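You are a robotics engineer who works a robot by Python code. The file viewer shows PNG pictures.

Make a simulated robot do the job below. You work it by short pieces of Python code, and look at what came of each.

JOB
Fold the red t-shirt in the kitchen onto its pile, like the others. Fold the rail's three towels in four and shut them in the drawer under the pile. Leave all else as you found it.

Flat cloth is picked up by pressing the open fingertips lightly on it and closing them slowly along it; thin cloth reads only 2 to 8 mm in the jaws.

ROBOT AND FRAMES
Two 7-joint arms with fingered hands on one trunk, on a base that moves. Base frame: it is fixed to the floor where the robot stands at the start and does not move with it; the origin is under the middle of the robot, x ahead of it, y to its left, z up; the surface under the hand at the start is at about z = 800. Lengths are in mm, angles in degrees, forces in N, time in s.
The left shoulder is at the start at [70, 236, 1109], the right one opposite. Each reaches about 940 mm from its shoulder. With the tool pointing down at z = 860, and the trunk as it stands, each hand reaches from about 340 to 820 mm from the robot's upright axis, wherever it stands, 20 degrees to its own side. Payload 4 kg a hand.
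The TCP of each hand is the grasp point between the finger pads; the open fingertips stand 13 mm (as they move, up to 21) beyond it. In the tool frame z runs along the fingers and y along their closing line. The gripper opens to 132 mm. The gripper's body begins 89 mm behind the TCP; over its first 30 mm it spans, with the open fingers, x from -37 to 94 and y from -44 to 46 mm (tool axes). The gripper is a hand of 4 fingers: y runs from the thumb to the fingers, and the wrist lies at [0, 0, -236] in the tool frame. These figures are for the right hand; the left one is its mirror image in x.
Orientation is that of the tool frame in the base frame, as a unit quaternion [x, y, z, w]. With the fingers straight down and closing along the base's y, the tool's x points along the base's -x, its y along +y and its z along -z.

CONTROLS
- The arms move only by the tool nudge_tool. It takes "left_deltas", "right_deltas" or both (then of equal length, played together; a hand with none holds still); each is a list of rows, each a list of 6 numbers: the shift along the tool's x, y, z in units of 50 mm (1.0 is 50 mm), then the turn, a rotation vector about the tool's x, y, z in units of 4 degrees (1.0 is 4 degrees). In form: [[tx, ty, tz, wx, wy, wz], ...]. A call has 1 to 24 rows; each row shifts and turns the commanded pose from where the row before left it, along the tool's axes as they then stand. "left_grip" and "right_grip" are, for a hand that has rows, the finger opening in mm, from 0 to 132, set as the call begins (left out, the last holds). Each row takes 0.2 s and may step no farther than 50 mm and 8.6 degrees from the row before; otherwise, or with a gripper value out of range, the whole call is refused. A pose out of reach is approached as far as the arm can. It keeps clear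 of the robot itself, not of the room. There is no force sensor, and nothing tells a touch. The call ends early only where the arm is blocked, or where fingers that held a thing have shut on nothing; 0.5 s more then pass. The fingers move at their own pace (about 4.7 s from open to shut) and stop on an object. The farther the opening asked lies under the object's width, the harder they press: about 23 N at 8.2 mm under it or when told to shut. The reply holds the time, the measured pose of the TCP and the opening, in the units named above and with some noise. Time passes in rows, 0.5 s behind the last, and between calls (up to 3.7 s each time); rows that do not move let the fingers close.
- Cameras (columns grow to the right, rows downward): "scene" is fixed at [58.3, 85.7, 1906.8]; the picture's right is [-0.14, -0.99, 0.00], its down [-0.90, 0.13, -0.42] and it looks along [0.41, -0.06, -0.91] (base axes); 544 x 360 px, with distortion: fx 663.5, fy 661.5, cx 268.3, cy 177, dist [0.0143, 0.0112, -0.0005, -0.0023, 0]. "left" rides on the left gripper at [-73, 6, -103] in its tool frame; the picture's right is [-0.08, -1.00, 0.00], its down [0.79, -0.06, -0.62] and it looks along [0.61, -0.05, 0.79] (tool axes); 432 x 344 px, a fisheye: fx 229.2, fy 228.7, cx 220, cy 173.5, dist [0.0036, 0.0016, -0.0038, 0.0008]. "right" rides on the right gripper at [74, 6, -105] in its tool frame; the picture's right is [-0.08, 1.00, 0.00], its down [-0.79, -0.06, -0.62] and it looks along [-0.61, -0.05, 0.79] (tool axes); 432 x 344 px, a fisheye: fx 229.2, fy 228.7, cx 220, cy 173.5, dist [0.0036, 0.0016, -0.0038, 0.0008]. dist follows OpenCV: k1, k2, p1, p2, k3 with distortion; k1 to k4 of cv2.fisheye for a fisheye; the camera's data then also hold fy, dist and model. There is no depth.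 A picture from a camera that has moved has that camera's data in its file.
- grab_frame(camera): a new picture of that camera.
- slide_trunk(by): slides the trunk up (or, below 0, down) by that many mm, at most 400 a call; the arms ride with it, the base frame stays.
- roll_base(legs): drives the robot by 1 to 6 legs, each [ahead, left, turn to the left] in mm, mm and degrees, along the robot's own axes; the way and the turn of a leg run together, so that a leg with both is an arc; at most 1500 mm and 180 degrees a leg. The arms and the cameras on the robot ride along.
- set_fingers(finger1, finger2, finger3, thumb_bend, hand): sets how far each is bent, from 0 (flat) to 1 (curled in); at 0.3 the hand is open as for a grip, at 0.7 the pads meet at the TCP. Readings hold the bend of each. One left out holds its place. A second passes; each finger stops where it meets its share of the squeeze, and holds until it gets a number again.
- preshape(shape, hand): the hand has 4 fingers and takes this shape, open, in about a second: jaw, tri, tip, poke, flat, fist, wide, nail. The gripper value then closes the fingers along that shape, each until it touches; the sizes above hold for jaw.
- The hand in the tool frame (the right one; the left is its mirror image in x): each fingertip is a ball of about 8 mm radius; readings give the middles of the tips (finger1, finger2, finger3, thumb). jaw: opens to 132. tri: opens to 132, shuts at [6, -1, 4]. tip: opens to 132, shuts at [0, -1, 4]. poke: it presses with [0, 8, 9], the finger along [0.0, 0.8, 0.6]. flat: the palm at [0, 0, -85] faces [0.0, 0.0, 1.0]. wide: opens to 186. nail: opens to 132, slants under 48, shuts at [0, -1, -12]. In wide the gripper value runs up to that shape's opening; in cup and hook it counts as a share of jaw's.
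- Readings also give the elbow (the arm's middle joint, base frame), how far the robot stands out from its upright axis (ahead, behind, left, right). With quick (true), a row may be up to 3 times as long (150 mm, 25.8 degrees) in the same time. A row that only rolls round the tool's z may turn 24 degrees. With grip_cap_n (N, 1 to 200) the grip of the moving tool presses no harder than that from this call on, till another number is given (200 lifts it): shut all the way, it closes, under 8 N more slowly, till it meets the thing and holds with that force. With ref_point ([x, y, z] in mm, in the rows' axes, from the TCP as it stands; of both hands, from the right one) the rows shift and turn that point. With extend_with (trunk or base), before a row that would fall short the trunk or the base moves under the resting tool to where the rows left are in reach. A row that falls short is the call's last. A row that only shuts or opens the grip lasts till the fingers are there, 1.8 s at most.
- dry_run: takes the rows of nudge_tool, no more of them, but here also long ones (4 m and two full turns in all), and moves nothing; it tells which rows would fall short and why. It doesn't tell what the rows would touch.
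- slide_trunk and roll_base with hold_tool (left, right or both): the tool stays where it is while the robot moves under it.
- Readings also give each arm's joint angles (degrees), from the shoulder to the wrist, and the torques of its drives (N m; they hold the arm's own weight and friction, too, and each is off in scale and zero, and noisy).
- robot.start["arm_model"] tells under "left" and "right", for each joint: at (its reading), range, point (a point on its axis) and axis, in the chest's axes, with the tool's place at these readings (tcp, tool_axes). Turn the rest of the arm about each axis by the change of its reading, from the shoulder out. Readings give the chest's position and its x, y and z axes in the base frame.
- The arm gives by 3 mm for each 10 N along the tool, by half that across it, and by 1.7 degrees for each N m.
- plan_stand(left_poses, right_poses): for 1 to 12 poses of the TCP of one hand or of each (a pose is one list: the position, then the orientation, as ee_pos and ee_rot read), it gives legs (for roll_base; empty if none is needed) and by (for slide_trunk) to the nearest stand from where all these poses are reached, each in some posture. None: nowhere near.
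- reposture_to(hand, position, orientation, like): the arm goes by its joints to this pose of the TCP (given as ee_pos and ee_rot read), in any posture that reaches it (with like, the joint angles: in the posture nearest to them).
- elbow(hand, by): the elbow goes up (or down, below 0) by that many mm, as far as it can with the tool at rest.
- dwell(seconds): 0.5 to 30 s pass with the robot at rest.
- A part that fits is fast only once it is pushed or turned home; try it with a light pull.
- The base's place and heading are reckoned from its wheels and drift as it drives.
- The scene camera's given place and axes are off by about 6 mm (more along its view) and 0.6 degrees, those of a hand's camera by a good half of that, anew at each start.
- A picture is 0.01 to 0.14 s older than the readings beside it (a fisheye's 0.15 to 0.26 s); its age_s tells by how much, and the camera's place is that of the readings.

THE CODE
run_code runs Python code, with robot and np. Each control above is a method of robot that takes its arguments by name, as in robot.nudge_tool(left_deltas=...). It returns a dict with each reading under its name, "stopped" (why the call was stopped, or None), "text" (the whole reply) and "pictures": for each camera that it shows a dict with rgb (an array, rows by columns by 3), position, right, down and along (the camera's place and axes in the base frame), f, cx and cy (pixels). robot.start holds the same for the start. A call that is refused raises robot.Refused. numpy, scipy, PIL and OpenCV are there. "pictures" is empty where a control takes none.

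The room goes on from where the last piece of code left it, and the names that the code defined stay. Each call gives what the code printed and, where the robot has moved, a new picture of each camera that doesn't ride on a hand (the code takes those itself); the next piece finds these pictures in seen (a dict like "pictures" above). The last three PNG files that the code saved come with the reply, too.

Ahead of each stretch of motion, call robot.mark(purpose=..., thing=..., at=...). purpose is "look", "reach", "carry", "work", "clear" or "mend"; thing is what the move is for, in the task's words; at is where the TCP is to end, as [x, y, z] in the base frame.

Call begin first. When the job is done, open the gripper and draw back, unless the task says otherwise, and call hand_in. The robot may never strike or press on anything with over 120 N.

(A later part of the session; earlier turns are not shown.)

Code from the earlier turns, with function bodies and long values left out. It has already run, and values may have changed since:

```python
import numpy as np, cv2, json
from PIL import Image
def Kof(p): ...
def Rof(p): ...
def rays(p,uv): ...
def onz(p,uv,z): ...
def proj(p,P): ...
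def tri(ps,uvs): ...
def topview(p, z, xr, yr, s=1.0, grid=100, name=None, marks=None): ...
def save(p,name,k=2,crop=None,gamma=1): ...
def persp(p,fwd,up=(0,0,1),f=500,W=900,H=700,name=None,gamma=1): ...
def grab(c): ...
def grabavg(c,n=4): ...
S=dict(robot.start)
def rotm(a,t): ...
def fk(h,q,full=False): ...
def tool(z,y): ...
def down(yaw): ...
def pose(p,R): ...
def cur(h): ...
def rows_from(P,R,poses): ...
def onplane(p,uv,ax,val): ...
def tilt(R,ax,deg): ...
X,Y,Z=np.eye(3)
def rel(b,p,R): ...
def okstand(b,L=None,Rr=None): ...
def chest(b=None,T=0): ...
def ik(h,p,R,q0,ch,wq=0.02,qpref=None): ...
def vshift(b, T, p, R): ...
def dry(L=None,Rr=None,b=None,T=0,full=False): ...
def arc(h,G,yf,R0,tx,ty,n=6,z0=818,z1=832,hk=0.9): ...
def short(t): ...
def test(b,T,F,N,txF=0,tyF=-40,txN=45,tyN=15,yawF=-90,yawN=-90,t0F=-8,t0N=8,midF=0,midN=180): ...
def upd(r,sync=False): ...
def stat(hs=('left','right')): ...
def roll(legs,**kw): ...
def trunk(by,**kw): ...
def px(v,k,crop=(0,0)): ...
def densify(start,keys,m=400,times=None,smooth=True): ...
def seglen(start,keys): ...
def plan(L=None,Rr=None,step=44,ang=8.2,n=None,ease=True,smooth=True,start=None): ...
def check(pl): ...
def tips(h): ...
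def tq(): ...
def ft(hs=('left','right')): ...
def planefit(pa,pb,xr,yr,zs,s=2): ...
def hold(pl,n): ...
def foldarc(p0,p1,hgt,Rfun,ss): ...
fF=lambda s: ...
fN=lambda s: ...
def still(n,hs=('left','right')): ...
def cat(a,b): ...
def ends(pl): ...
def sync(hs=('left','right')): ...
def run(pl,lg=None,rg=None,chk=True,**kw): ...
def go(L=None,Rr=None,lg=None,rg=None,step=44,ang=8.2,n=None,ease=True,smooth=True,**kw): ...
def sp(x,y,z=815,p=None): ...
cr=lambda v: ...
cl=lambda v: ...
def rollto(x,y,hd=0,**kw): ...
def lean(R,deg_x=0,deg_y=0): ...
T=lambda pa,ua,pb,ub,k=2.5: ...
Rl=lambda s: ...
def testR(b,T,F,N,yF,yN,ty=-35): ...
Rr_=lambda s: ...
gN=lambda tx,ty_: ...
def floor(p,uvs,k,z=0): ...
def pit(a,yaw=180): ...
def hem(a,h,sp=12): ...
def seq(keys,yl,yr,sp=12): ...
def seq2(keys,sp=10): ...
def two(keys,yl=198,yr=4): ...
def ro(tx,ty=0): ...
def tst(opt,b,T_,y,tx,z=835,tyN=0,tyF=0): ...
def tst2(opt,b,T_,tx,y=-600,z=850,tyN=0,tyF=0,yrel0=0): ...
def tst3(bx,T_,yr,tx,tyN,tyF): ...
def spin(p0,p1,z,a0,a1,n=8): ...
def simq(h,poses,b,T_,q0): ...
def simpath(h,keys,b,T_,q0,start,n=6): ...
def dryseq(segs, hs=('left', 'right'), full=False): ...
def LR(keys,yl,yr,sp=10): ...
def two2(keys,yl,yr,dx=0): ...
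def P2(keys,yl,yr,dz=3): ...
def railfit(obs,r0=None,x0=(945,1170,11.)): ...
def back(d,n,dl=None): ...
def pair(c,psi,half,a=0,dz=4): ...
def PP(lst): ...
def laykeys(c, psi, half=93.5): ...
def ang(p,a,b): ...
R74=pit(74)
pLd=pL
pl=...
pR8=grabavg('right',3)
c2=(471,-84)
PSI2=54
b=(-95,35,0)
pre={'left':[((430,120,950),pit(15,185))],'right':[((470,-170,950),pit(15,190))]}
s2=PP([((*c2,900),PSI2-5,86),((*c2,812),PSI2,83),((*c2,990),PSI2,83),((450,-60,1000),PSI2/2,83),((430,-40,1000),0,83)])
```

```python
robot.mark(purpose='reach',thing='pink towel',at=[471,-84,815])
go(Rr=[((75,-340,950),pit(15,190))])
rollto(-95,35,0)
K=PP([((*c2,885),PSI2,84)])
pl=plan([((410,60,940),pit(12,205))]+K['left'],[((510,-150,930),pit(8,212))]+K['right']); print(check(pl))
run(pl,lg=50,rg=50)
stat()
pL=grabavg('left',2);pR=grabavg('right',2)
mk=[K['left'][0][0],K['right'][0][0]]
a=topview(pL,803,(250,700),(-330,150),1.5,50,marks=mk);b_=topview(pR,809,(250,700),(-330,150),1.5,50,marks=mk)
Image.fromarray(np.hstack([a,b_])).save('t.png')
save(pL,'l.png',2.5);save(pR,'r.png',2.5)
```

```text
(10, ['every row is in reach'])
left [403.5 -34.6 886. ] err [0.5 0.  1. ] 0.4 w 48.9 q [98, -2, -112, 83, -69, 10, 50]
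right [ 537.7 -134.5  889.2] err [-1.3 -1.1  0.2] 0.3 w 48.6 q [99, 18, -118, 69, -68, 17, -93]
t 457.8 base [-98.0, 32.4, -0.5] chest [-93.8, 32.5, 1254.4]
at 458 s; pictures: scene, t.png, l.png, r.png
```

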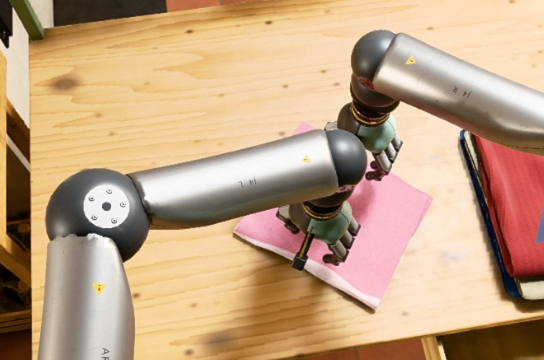

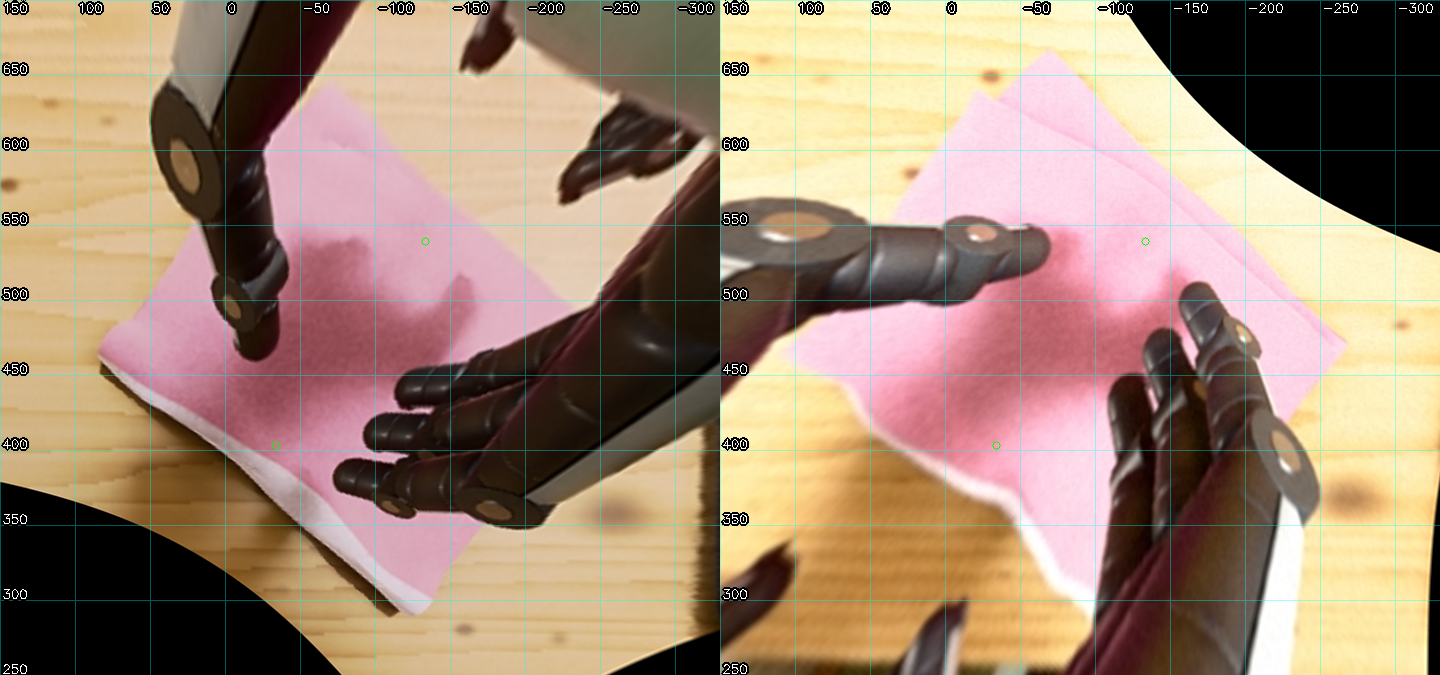

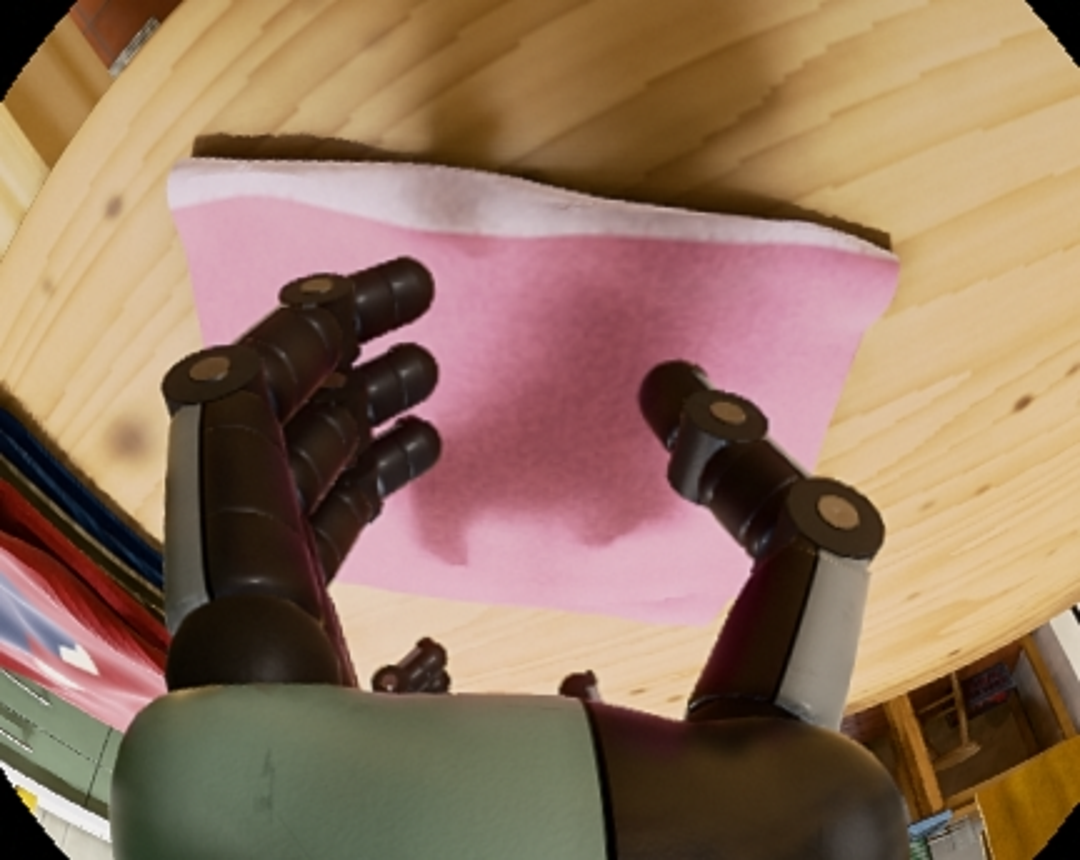

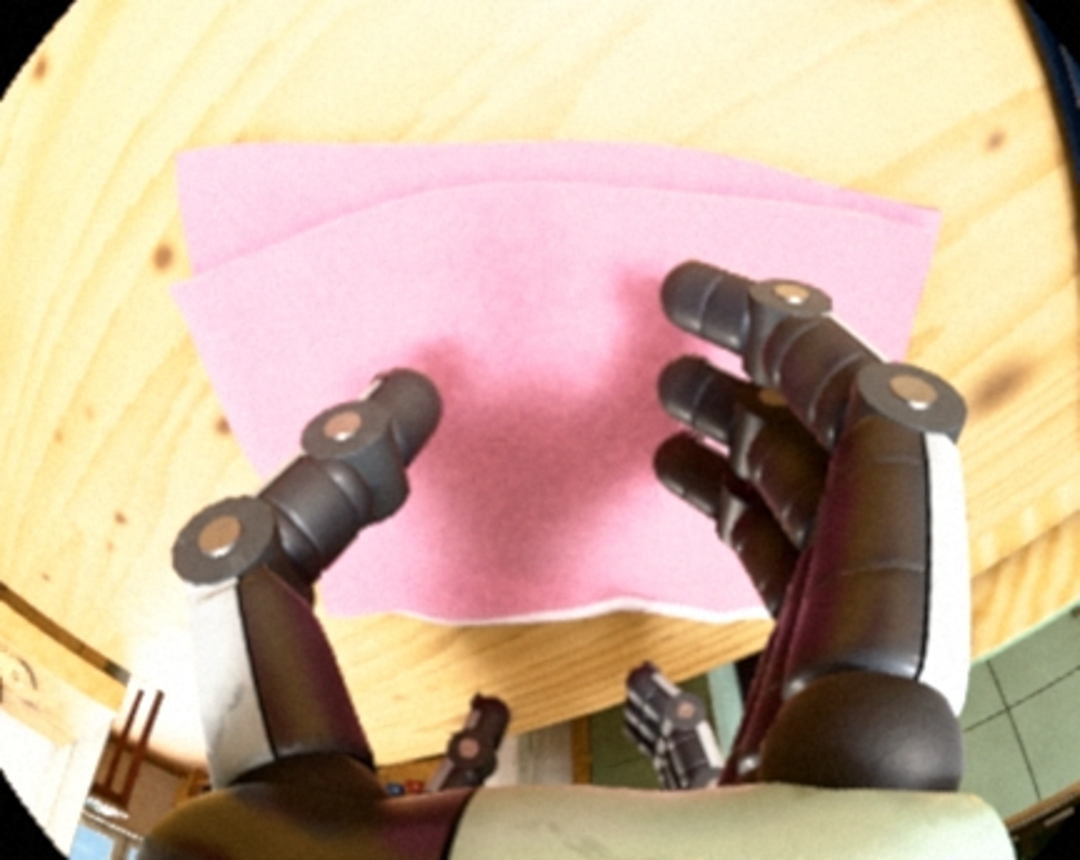

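```python
R54=rotm(Z,np.radians(54))@pit(0)
go([((405,-42,830),R54),((405,-42,812.5),R54)],[((535,-135,834),R54),((535,-135,816.5),R54)],step=20,smooth=False)
stat(); ft()
```

```text
left [404.5 -42.7 816.8] err [-0.5 -0.7  4.3] 0.4 w 49.4 q [91, -5, -116, 76, -65, 7, 47]
right [ 534.  -136.4  821.6] err [-1.  -1.4  5.1] 0.2 w 49.1 q [92, 16, -120, 64, -63, 14, -94]
t 459.3 base [-98.0, 32.4, -0.5] chest [-96.0, 32.9, 1255.0]
left tips z [811.5, 812.0, 811.4, 812.4] bend [0.55, 0.55, 0.55, 0.55] rel z [5.3, 4.9, 5.6, 4.3]
right tips z [816.5, 816.6, 816.7, 818.0] bend [0.55, 0.55, 0.55, 0.55] rel z [5.0, 4.9, 4.8, 3.7]
at 459 s; pictures: scene
```

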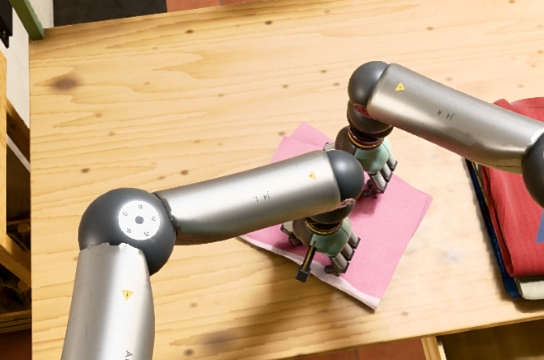

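```python
run(hold(plan([((405,-42,814),R54)],[((535,-135,818.5),R54)],n=1),11),lg=3,rg=3)
stat(); print(S['left_fingertips'],S['right_fingertips'])
pL=grabavg('left',2);pR=grabavg('right',2)
save(pL,'l.png',2.5);save(pR,'r.png',2.5)
```

```text
left [404.8 -43.7 817. ] err [-0.2 -1.7  3. ] 0.4 w 5.2 q [91, -5, -116, 76, -65, 7, 47]
right [ 534.4 -135.4  822.2] err [-0.6 -0.4  3.7] 0.3 w 8.3 q [92, 16, -120, 64, -63, 14, -94]
t 462.2 base [-98.0, 32.4, -0.5] chest [-95.3, 32.6, 1254.6]
[[-22.9, 10.0, 5.2], [-0.2, 10.6, 5.9], [22.8, 8.6, 4.4], [0.0, -12.4, 2.9]] [[23.1, 9.9, 3.8], [0.1, 15.2, 6.1], [-22.7, 9.3, 3.7], [-0.9, -9.8, 2.4]]
at 462 s; pictures: scene, l.png, r.png
```

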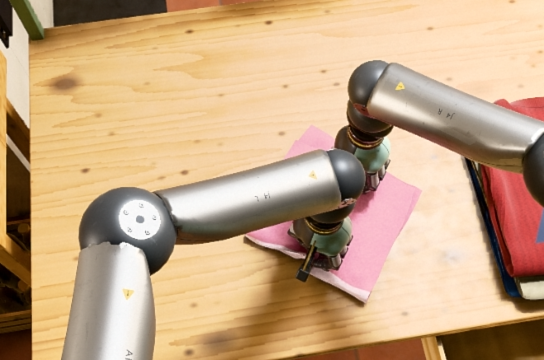

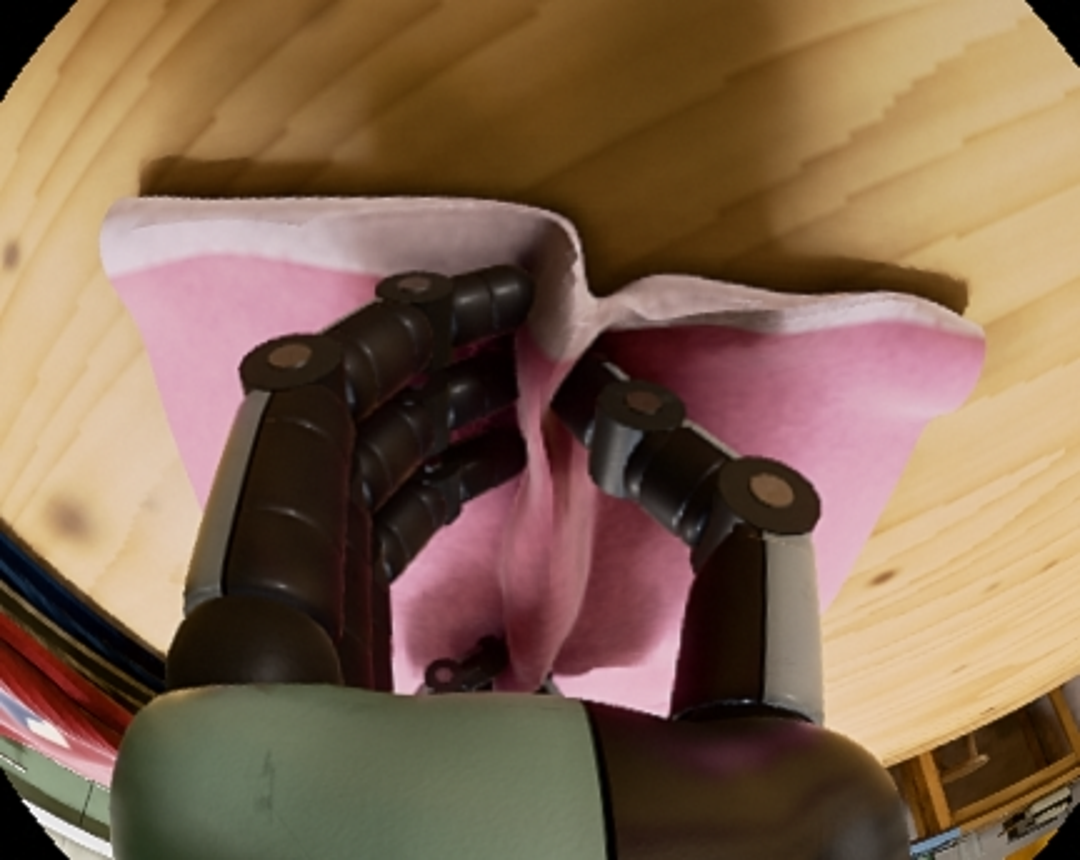

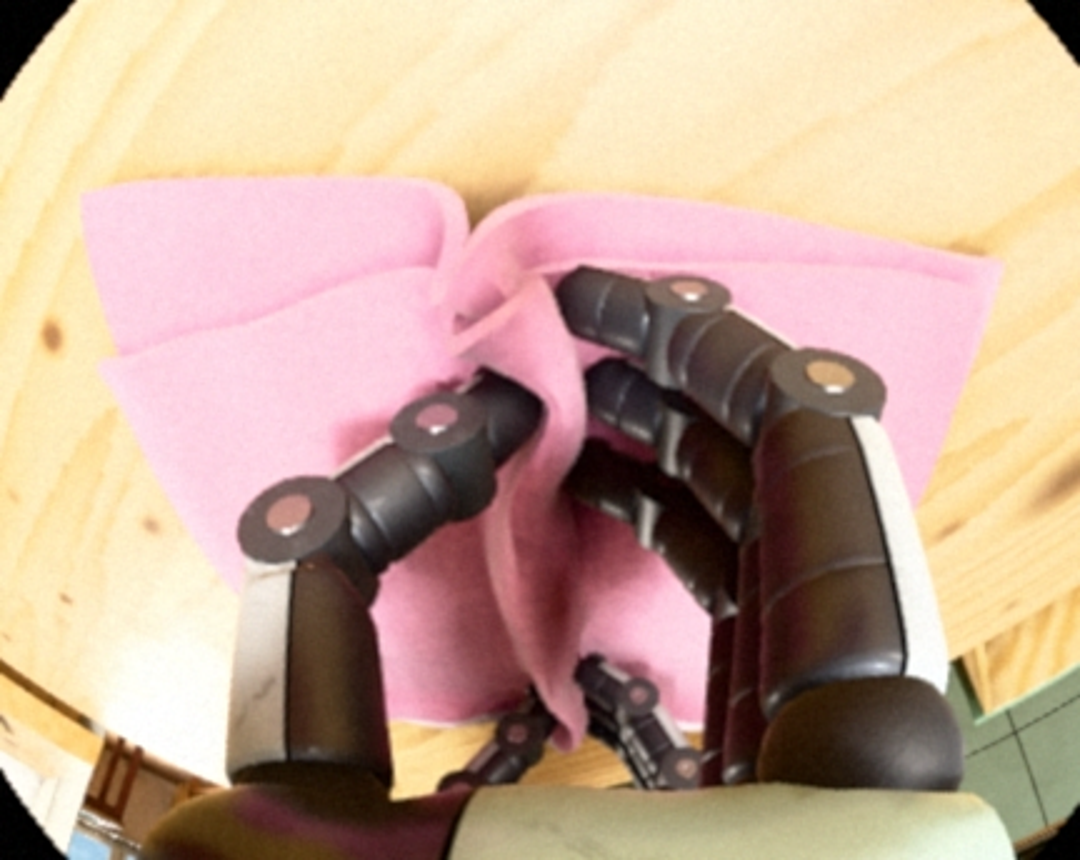

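```python
robot.mark(purpose='work',thing='pink towel',at=[470,-88,990])
go([((405,-42,880),R54)],[((535,-135,884.5),R54)],step=16)
stat()
pL=grabavg('left',2);pR=grabavg('right',2)
save(pL,'l.png',2.5);save(pR,'r.png',2.5)
```

```text
left [405.4 -41.9 881.3] err [0.4 0.1 1.3] 0.3 w 5.2 q [98, -3, -112, 81, -69, 10, 50]
right [ 533.6 -135.9  884.9] err [-1.4 -0.9  0.4] 0.3 w 7.8 q [98, 19, -118, 70, -68, 16, -92]
t 463.8 base [-98.0, 32.4, -0.5] chest [-93.8, 32.6, 1254.6]
at 464 s; pictures: scene, l.png, r.png
```

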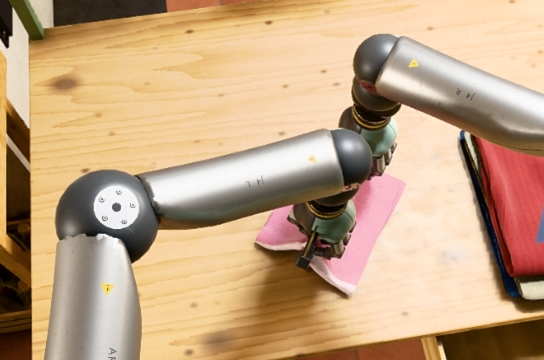

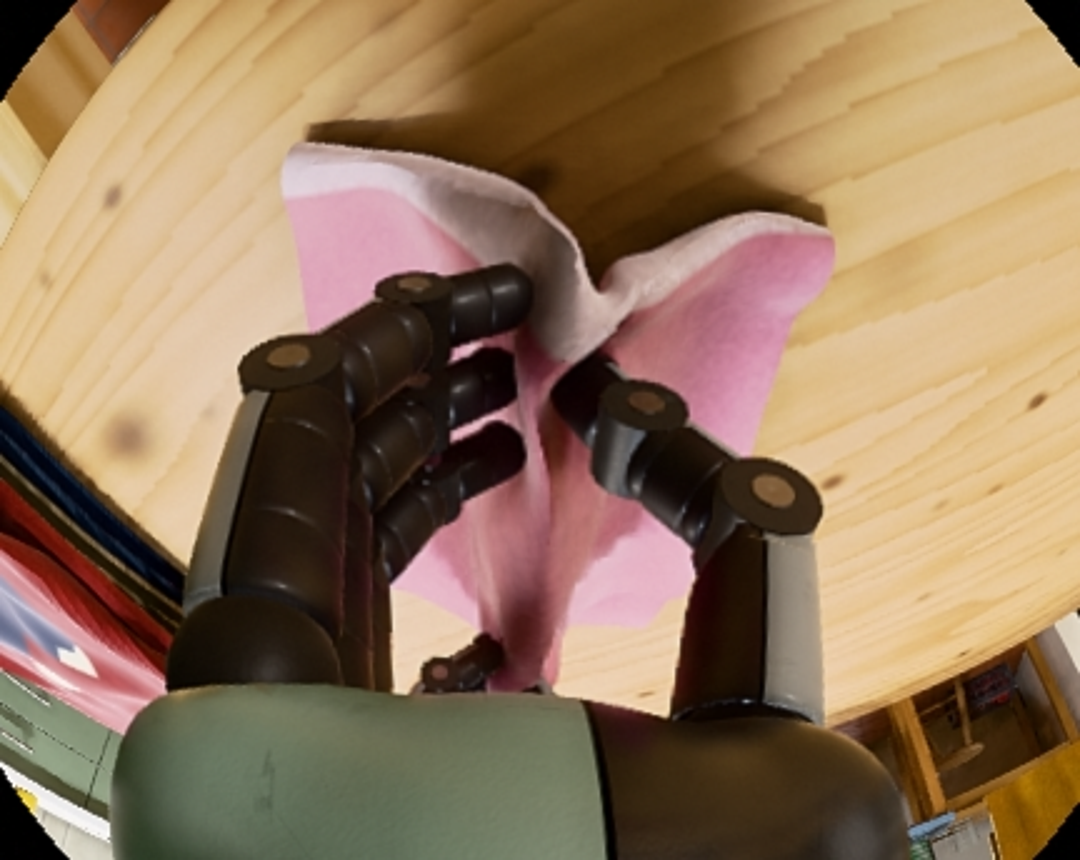

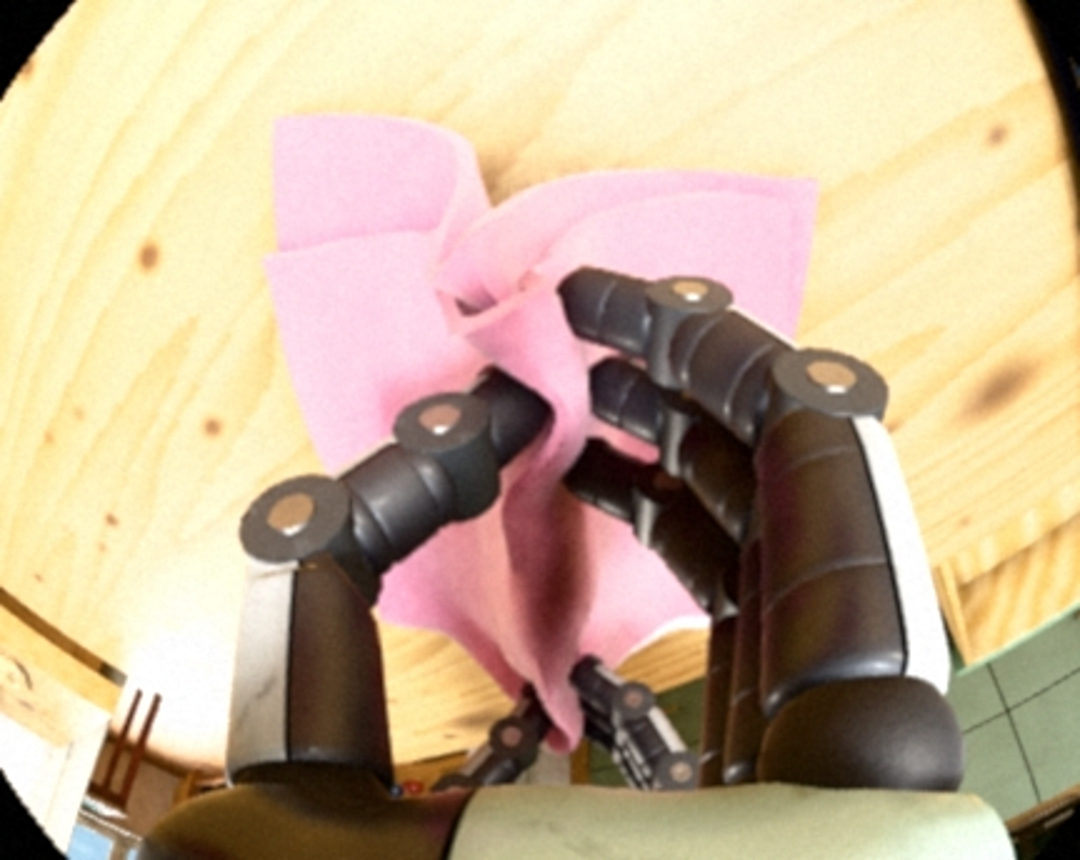

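```python
HALF=80
K=PP([((470,-88,960),54,HALF),((455,-80,1000),35,HALF),((400,-60,1005),0,HALF)])
pl=plan(K['left'],K['right'],step=25,ang=6); print(check(pl)); run(pl)
stat()
pL=grabavg('left',2);pR=grabavg('right',2)
save(pL,'l.png',2.5);save(pR,'r.png',2.5)
```

```text
(14, ['every row is in reach'])
left [ 399.    19.8 1006.3] err [-1.  -0.2  1.3] 0.3 w 4.4 q [120, 6, -118, 98, -62, 26, 2]
right [ 398.4 -140.3 1009.7] err [-1.6 -0.3  0.7] 0.5 w 7.8 q [120, 34, -117, 111, -71, 19, -16]
t 467.2 base [-98.0, 32.4, -0.5] chest [-94.8, 32.6, 1255.5]
at 468 s; pictures: scene, l.png, r.png
```

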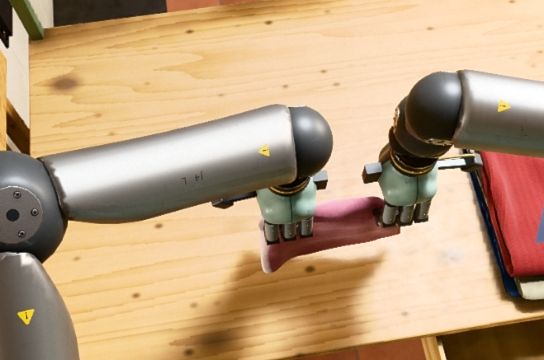

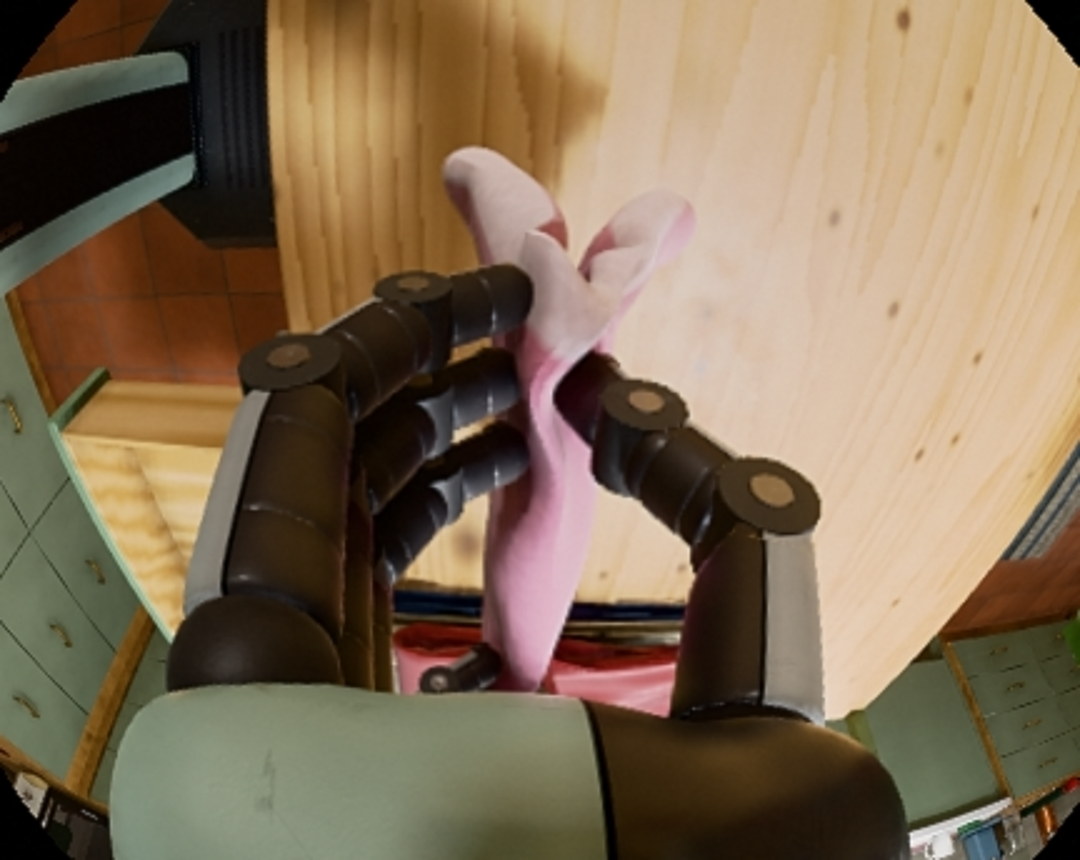

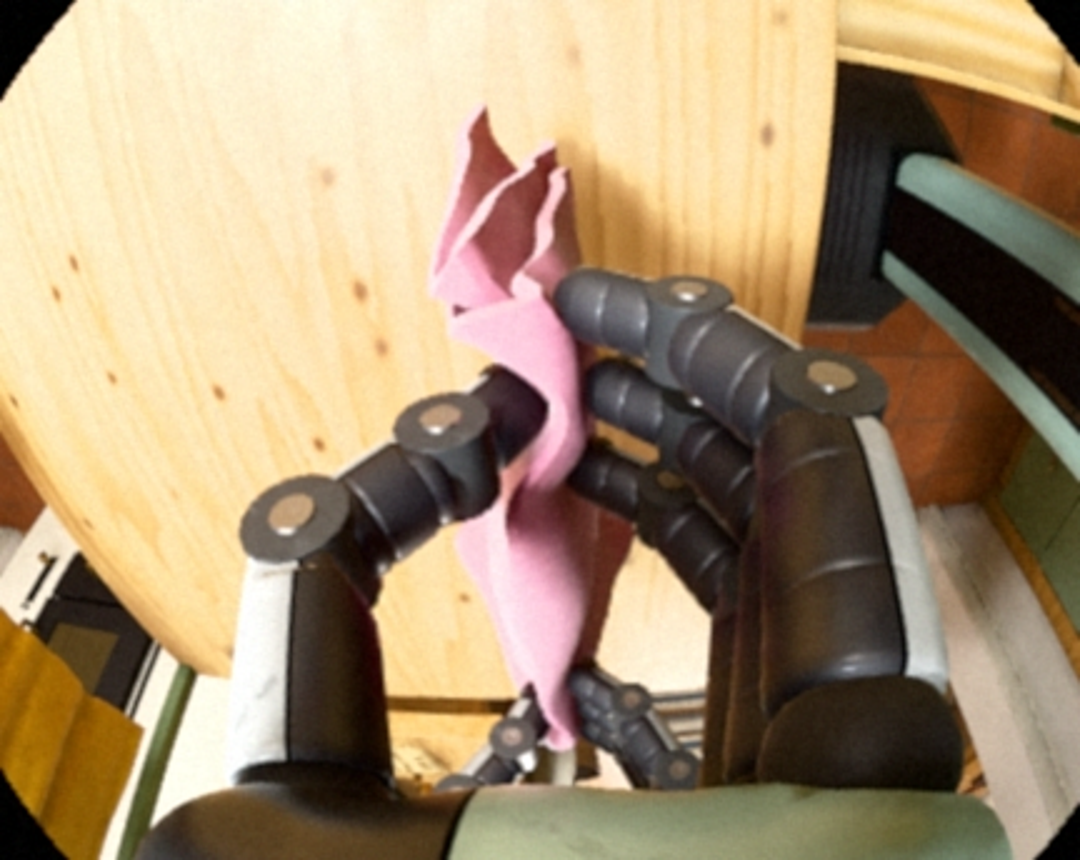

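```python
print(onz(pL,[px((465,155),2.5),px((688,205),2.5)],885).round(0), onz(pR,[px((484,107),2.5),px((568,170),2.5)],885).round(0))
for bx,by in ((-430,-403),(-470,-403),(-510,-403),(-470,-340)):
  for T_ in (60,-20):
    s3=PP([((-110,-403,905),0,HALF,-5),((-125,-403,860),0,HALF,-10),((-60,-403,815),0,HALF,-18),((10,-403,770),0,HALF,-25),((58,-403,705),0,HALF,-30),((100,-403,725),0,HALF,-25),((100,-403,880),0,HALF,0)])
    print(bx,by,T_,dryseq([((bx,by,0),T_,s3)]))
```

```text
[[364.  51. 885.]
 [454.  38. 885.]] [[ 419. -196.  885.]
 [ 389. -167.  885.]]
-430 -403 60 ['every row is in reach']
-430 -403 -20 ['every row is in reach']
-470 -403 60 ['l:5,6 the arm would meet the other arm 21.0/1.0', 'r:5,6 joint 3 at its end (1 is at the  9.0/1.0']
-470 -403 -20 ['l:5,6 the arm would meet the other arm 19.0/1.0', 'r:6,7 the arm would meet the other arm 23.0/2.0']
-510 -403 60 ['l:5,6,7 the arm would meet the other arm 59.0/3.0', 'r:5,6,7 the arm would meet the other arm 48.0/2.0']
-510 -403 -20 ['l:5,6,7 the arm would meet the other arm 58.0/3.0', 'r:5,6,7 joint 3 at its end (1 is at the  31.0/2.0']
-470 -340 60 ['l:5,6 the arm would meet the other arm 30.0/2.0', 'r:6 joint 3 at its end (1 is at the  13.0/1.0']
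-470 -340 -20 ['l:5,6 the arm would meet the other arm 20.0/1.0']
at 468 s; pictures: scene
```

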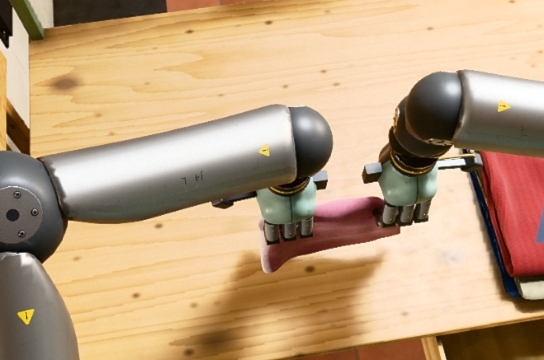

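```python
robot.mark(purpose='carry',thing='pink towel',at=[58,-403,707])
bx,by,bh=S['robot x, y, heading']
roll([[-150,-70,-bh],[-420-bx+150,-380-by+70,0]])
trunk(-85)
stat()
pLa=grabavg('left',2);pRa=grabavg('right',2)
K=PP([((-20,-420,915),0,HALF,-3),((-108,-403,895),0,HALF,-6)])
go(K['left'],K['right'],step=30)
stat()
pL=grabavg('left',2);pR=grabavg('right',2)
save(pLa,'l0.png',2.5);save(pRa,'r0.png',2.5)
Image.fromarray(np.hstack([cv2.resize(pL['rgb'],None,fx=2,fy=2),cv2.resize(pR['rgb'],None,fx=2,fy=2)])).save('t.png')
```

```text
left [  77.6 -391.9  922.1] err [0. 0. 0.] 0.0 w 4.4 q [120, 6, -117, 98, -62, 26, 2]
right [  77.2 -551.   925.7] err [0. 0. 0.] 0.0 w 7.8 q [120, 33, -117, 111, -72, 19, -16]
t 474.4 base [-417.8, -376.3, -0.4] chest [-415.6, -378.5, 1170.8]
left [-106.7 -322.2  893.8] err [ 1.3  0.8 -1.2] 0.6 w 4.7 q [119, 19, -111, 136, -60, 16, 26]
right [-107.  -481.7  898.5] err [ 1.   1.3 -0.5] 0.2 w 8.1 q [115, 28, -107, 139, -68, 16, 19]
t 478.4 base [-417.8, -376.3, -0.4] chest [-416.0, -377.6, 1170.7]
at 480 s; pictures: scene, l0.png, r0.png, t.png
```

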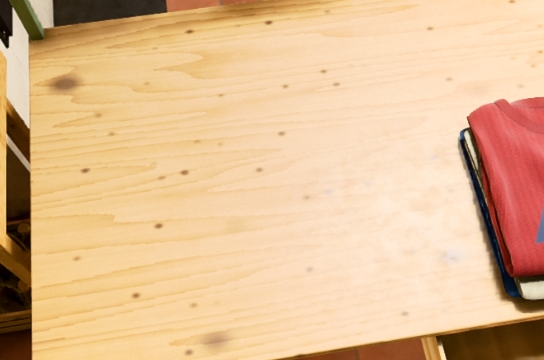

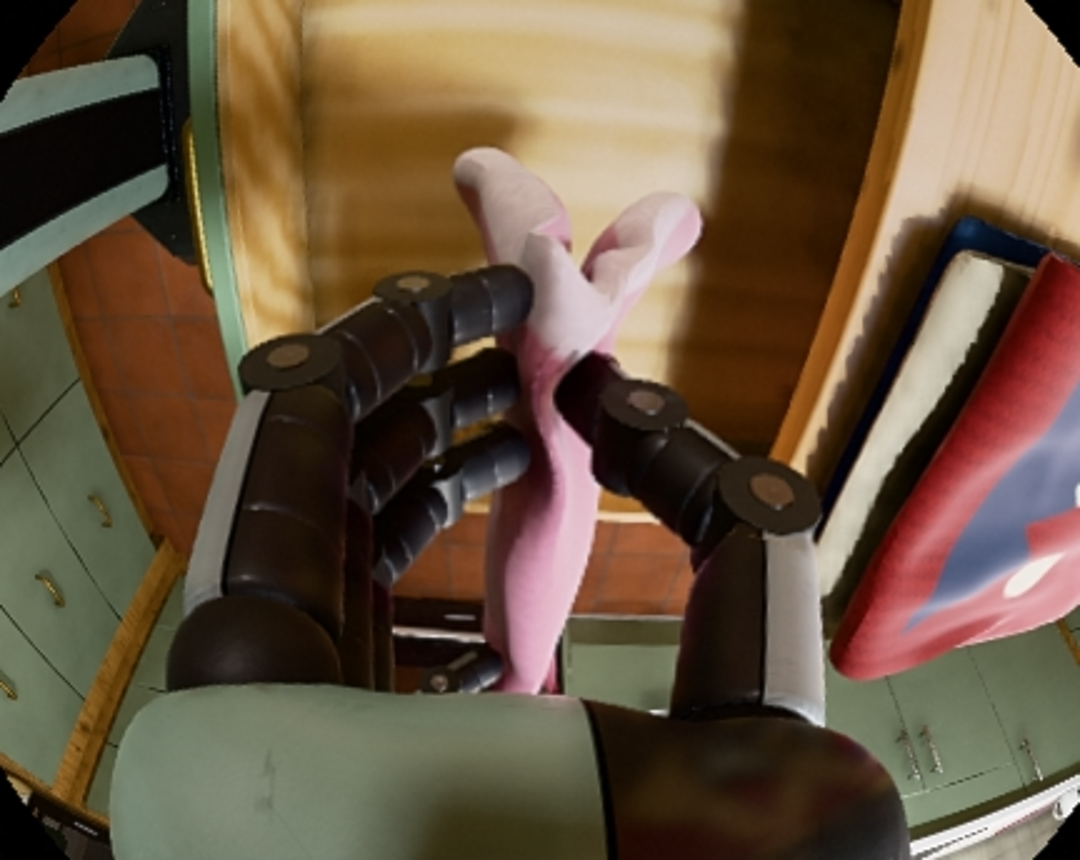

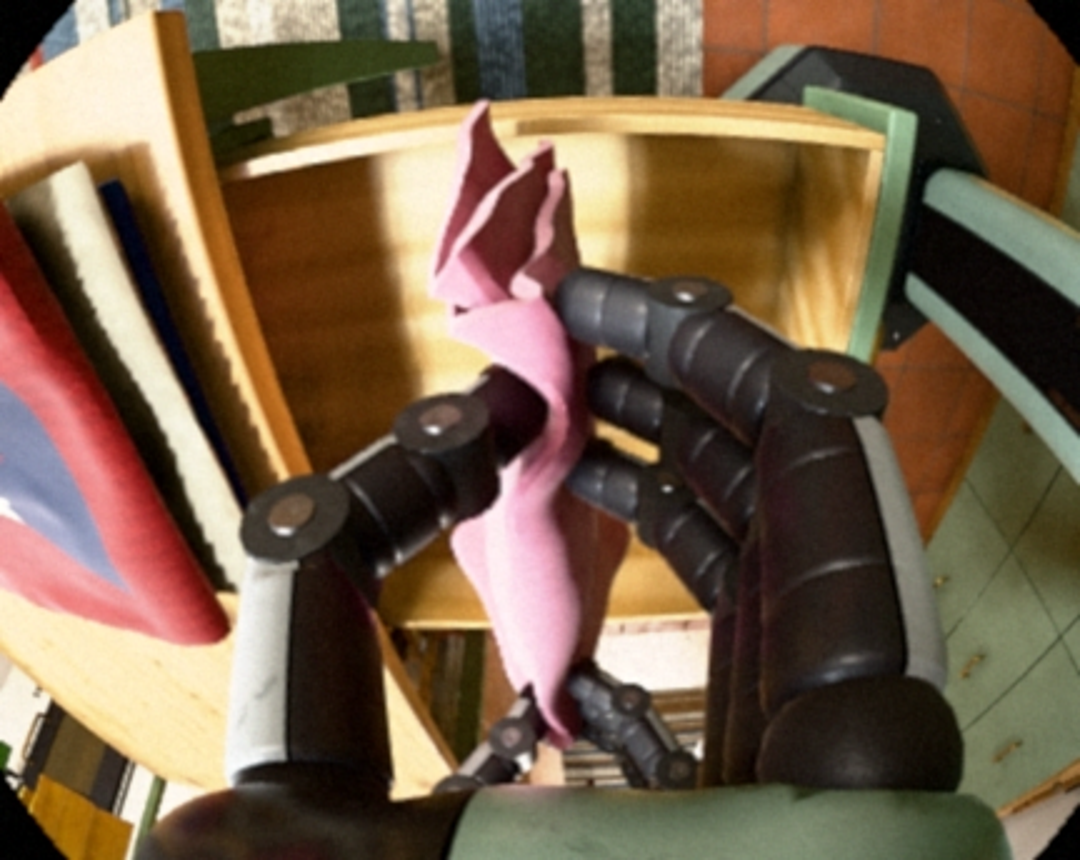

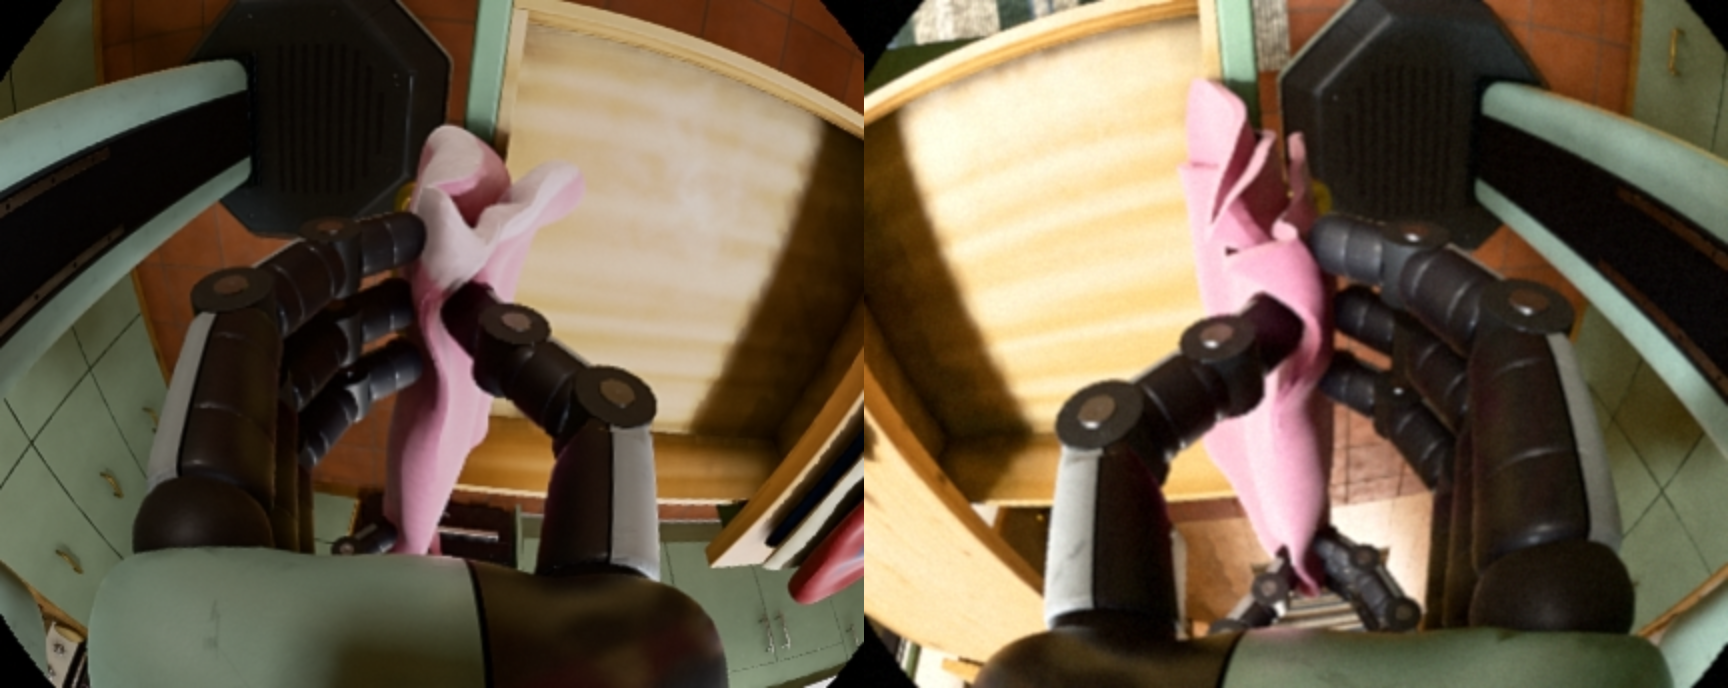

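```python
pLb,pRb=pL,pR
a=topview(pL,675,(-150,420),(-660,-150),1.5,50);b_=topview(pR,680,(-150,420),(-660,-150),1.5,50)
im=np.hstack([a,b_]); Image.fromarray((255*(im/255.)**.65).astype(np.uint8)).save('t.png')
a=topview(pLa,675,(-150,420),(-660,-150),1.5,50);b_=topview(pRa,680,(-150,420),(-660,-150),1.5,50)
im=np.hstack([a,b_]); Image.fromarray((255*(im/255.)**.65).astype(np.uint8)).save('t2.png')
print(pL['position'],pR['position'],pLa['position'],pRa['position'])
```

```text
[-101.6 -249.7  997.6] [-102.2 -556.2 1003.1] [  73.  -319.5 1025.5] [  71.3 -625.8 1029.4]
at 480 s; pictures: t.png, t2.png
```

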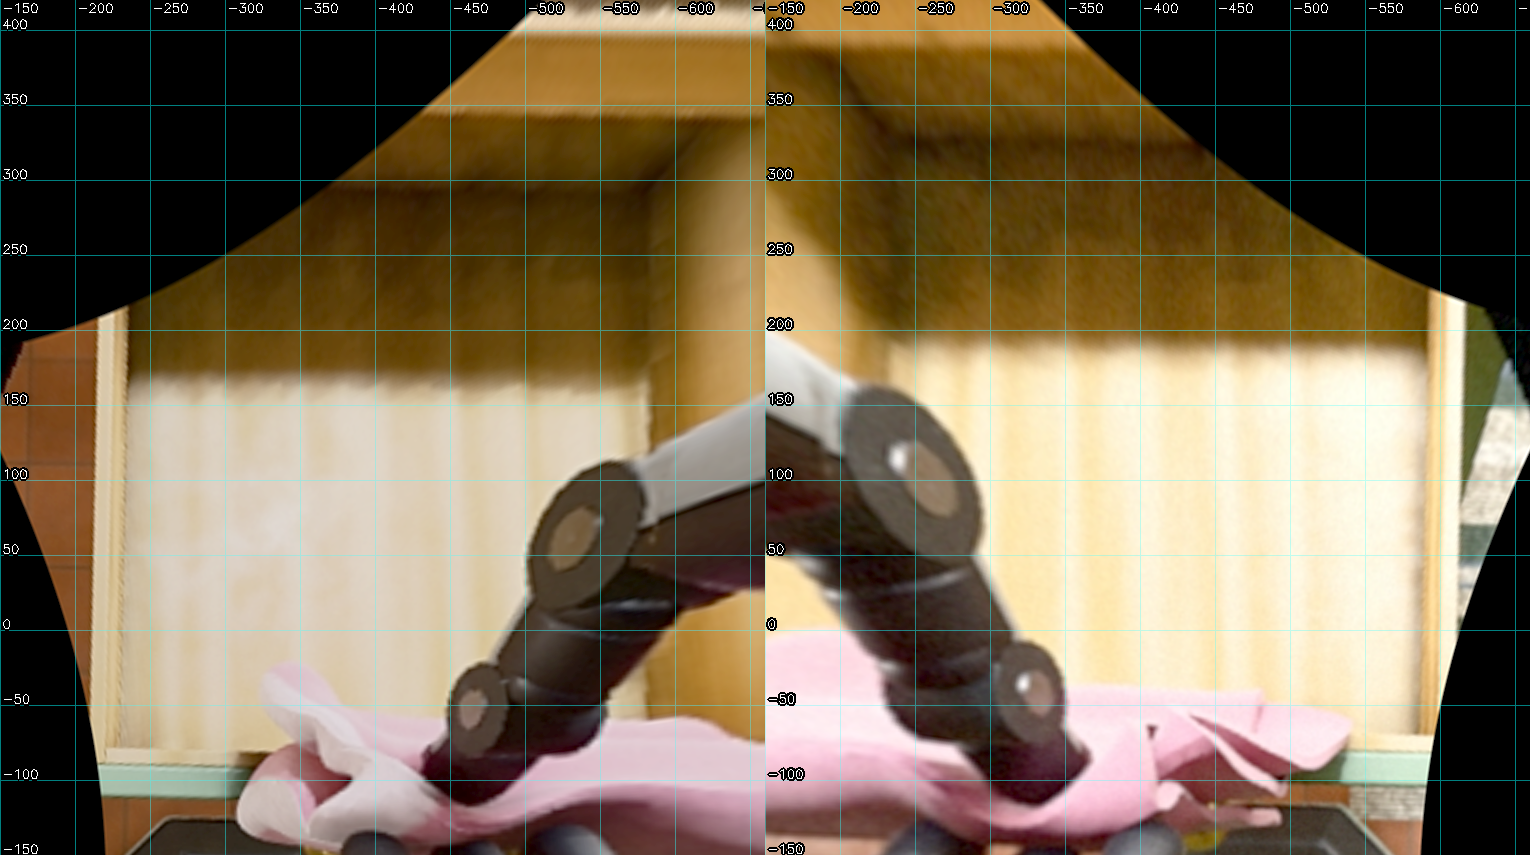

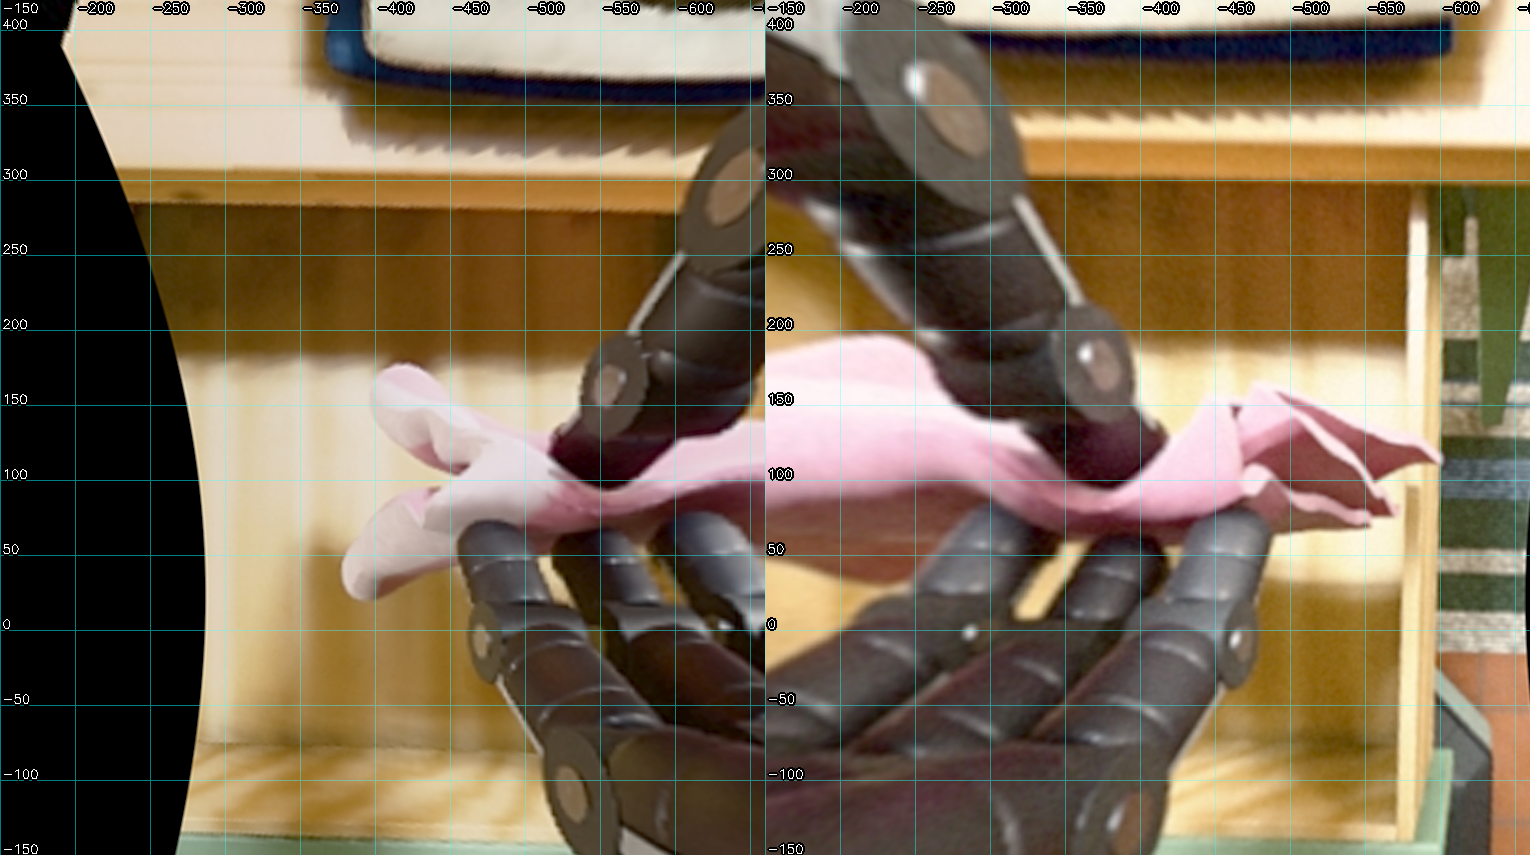

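```python
YC=-405
def PPd(lst): 
    K=PP(lst); K['right']=[(p+[0,0,2],R) for p,R in K['right']]; return K
K=PPd([((-150,YC,920),0,HALF,-17),((-185,YC,905),0,HALF,-26),((-180,YC,862),0,HALF,-27),((-110,YC,832),0,HALF,-28),((-45,YC,805),0,HALF,-29)])
pl=plan(K['left'],K['right'],step=22,ang=6); print(check(pl)); run(pl)
stat()
pL=grabavg('left',2);pR=grabavg('right',2)
save(pL,'l.png',2.5);save(pR,'r.png',2.5)
```

```text
(14, ['every row is in reach'])
left [ -44.4 -324.4  803.1] err [ 0.6  0.6 -1.9] 0.5 w 4.9 q [105, 12, -126, 101, -57, 37, -3]
right [ -45.4 -484.   809.8] err [-0.4  1.  -1.2] 0.2 w 8.1 q [103, 20, -122, 104, -66, 34, -11]
t 482.8 base [-417.8, -376.3, -0.4] chest [-415.2, -377.8, 1170.9]
at 483 s; pictures: scene, l.png, r.png
```

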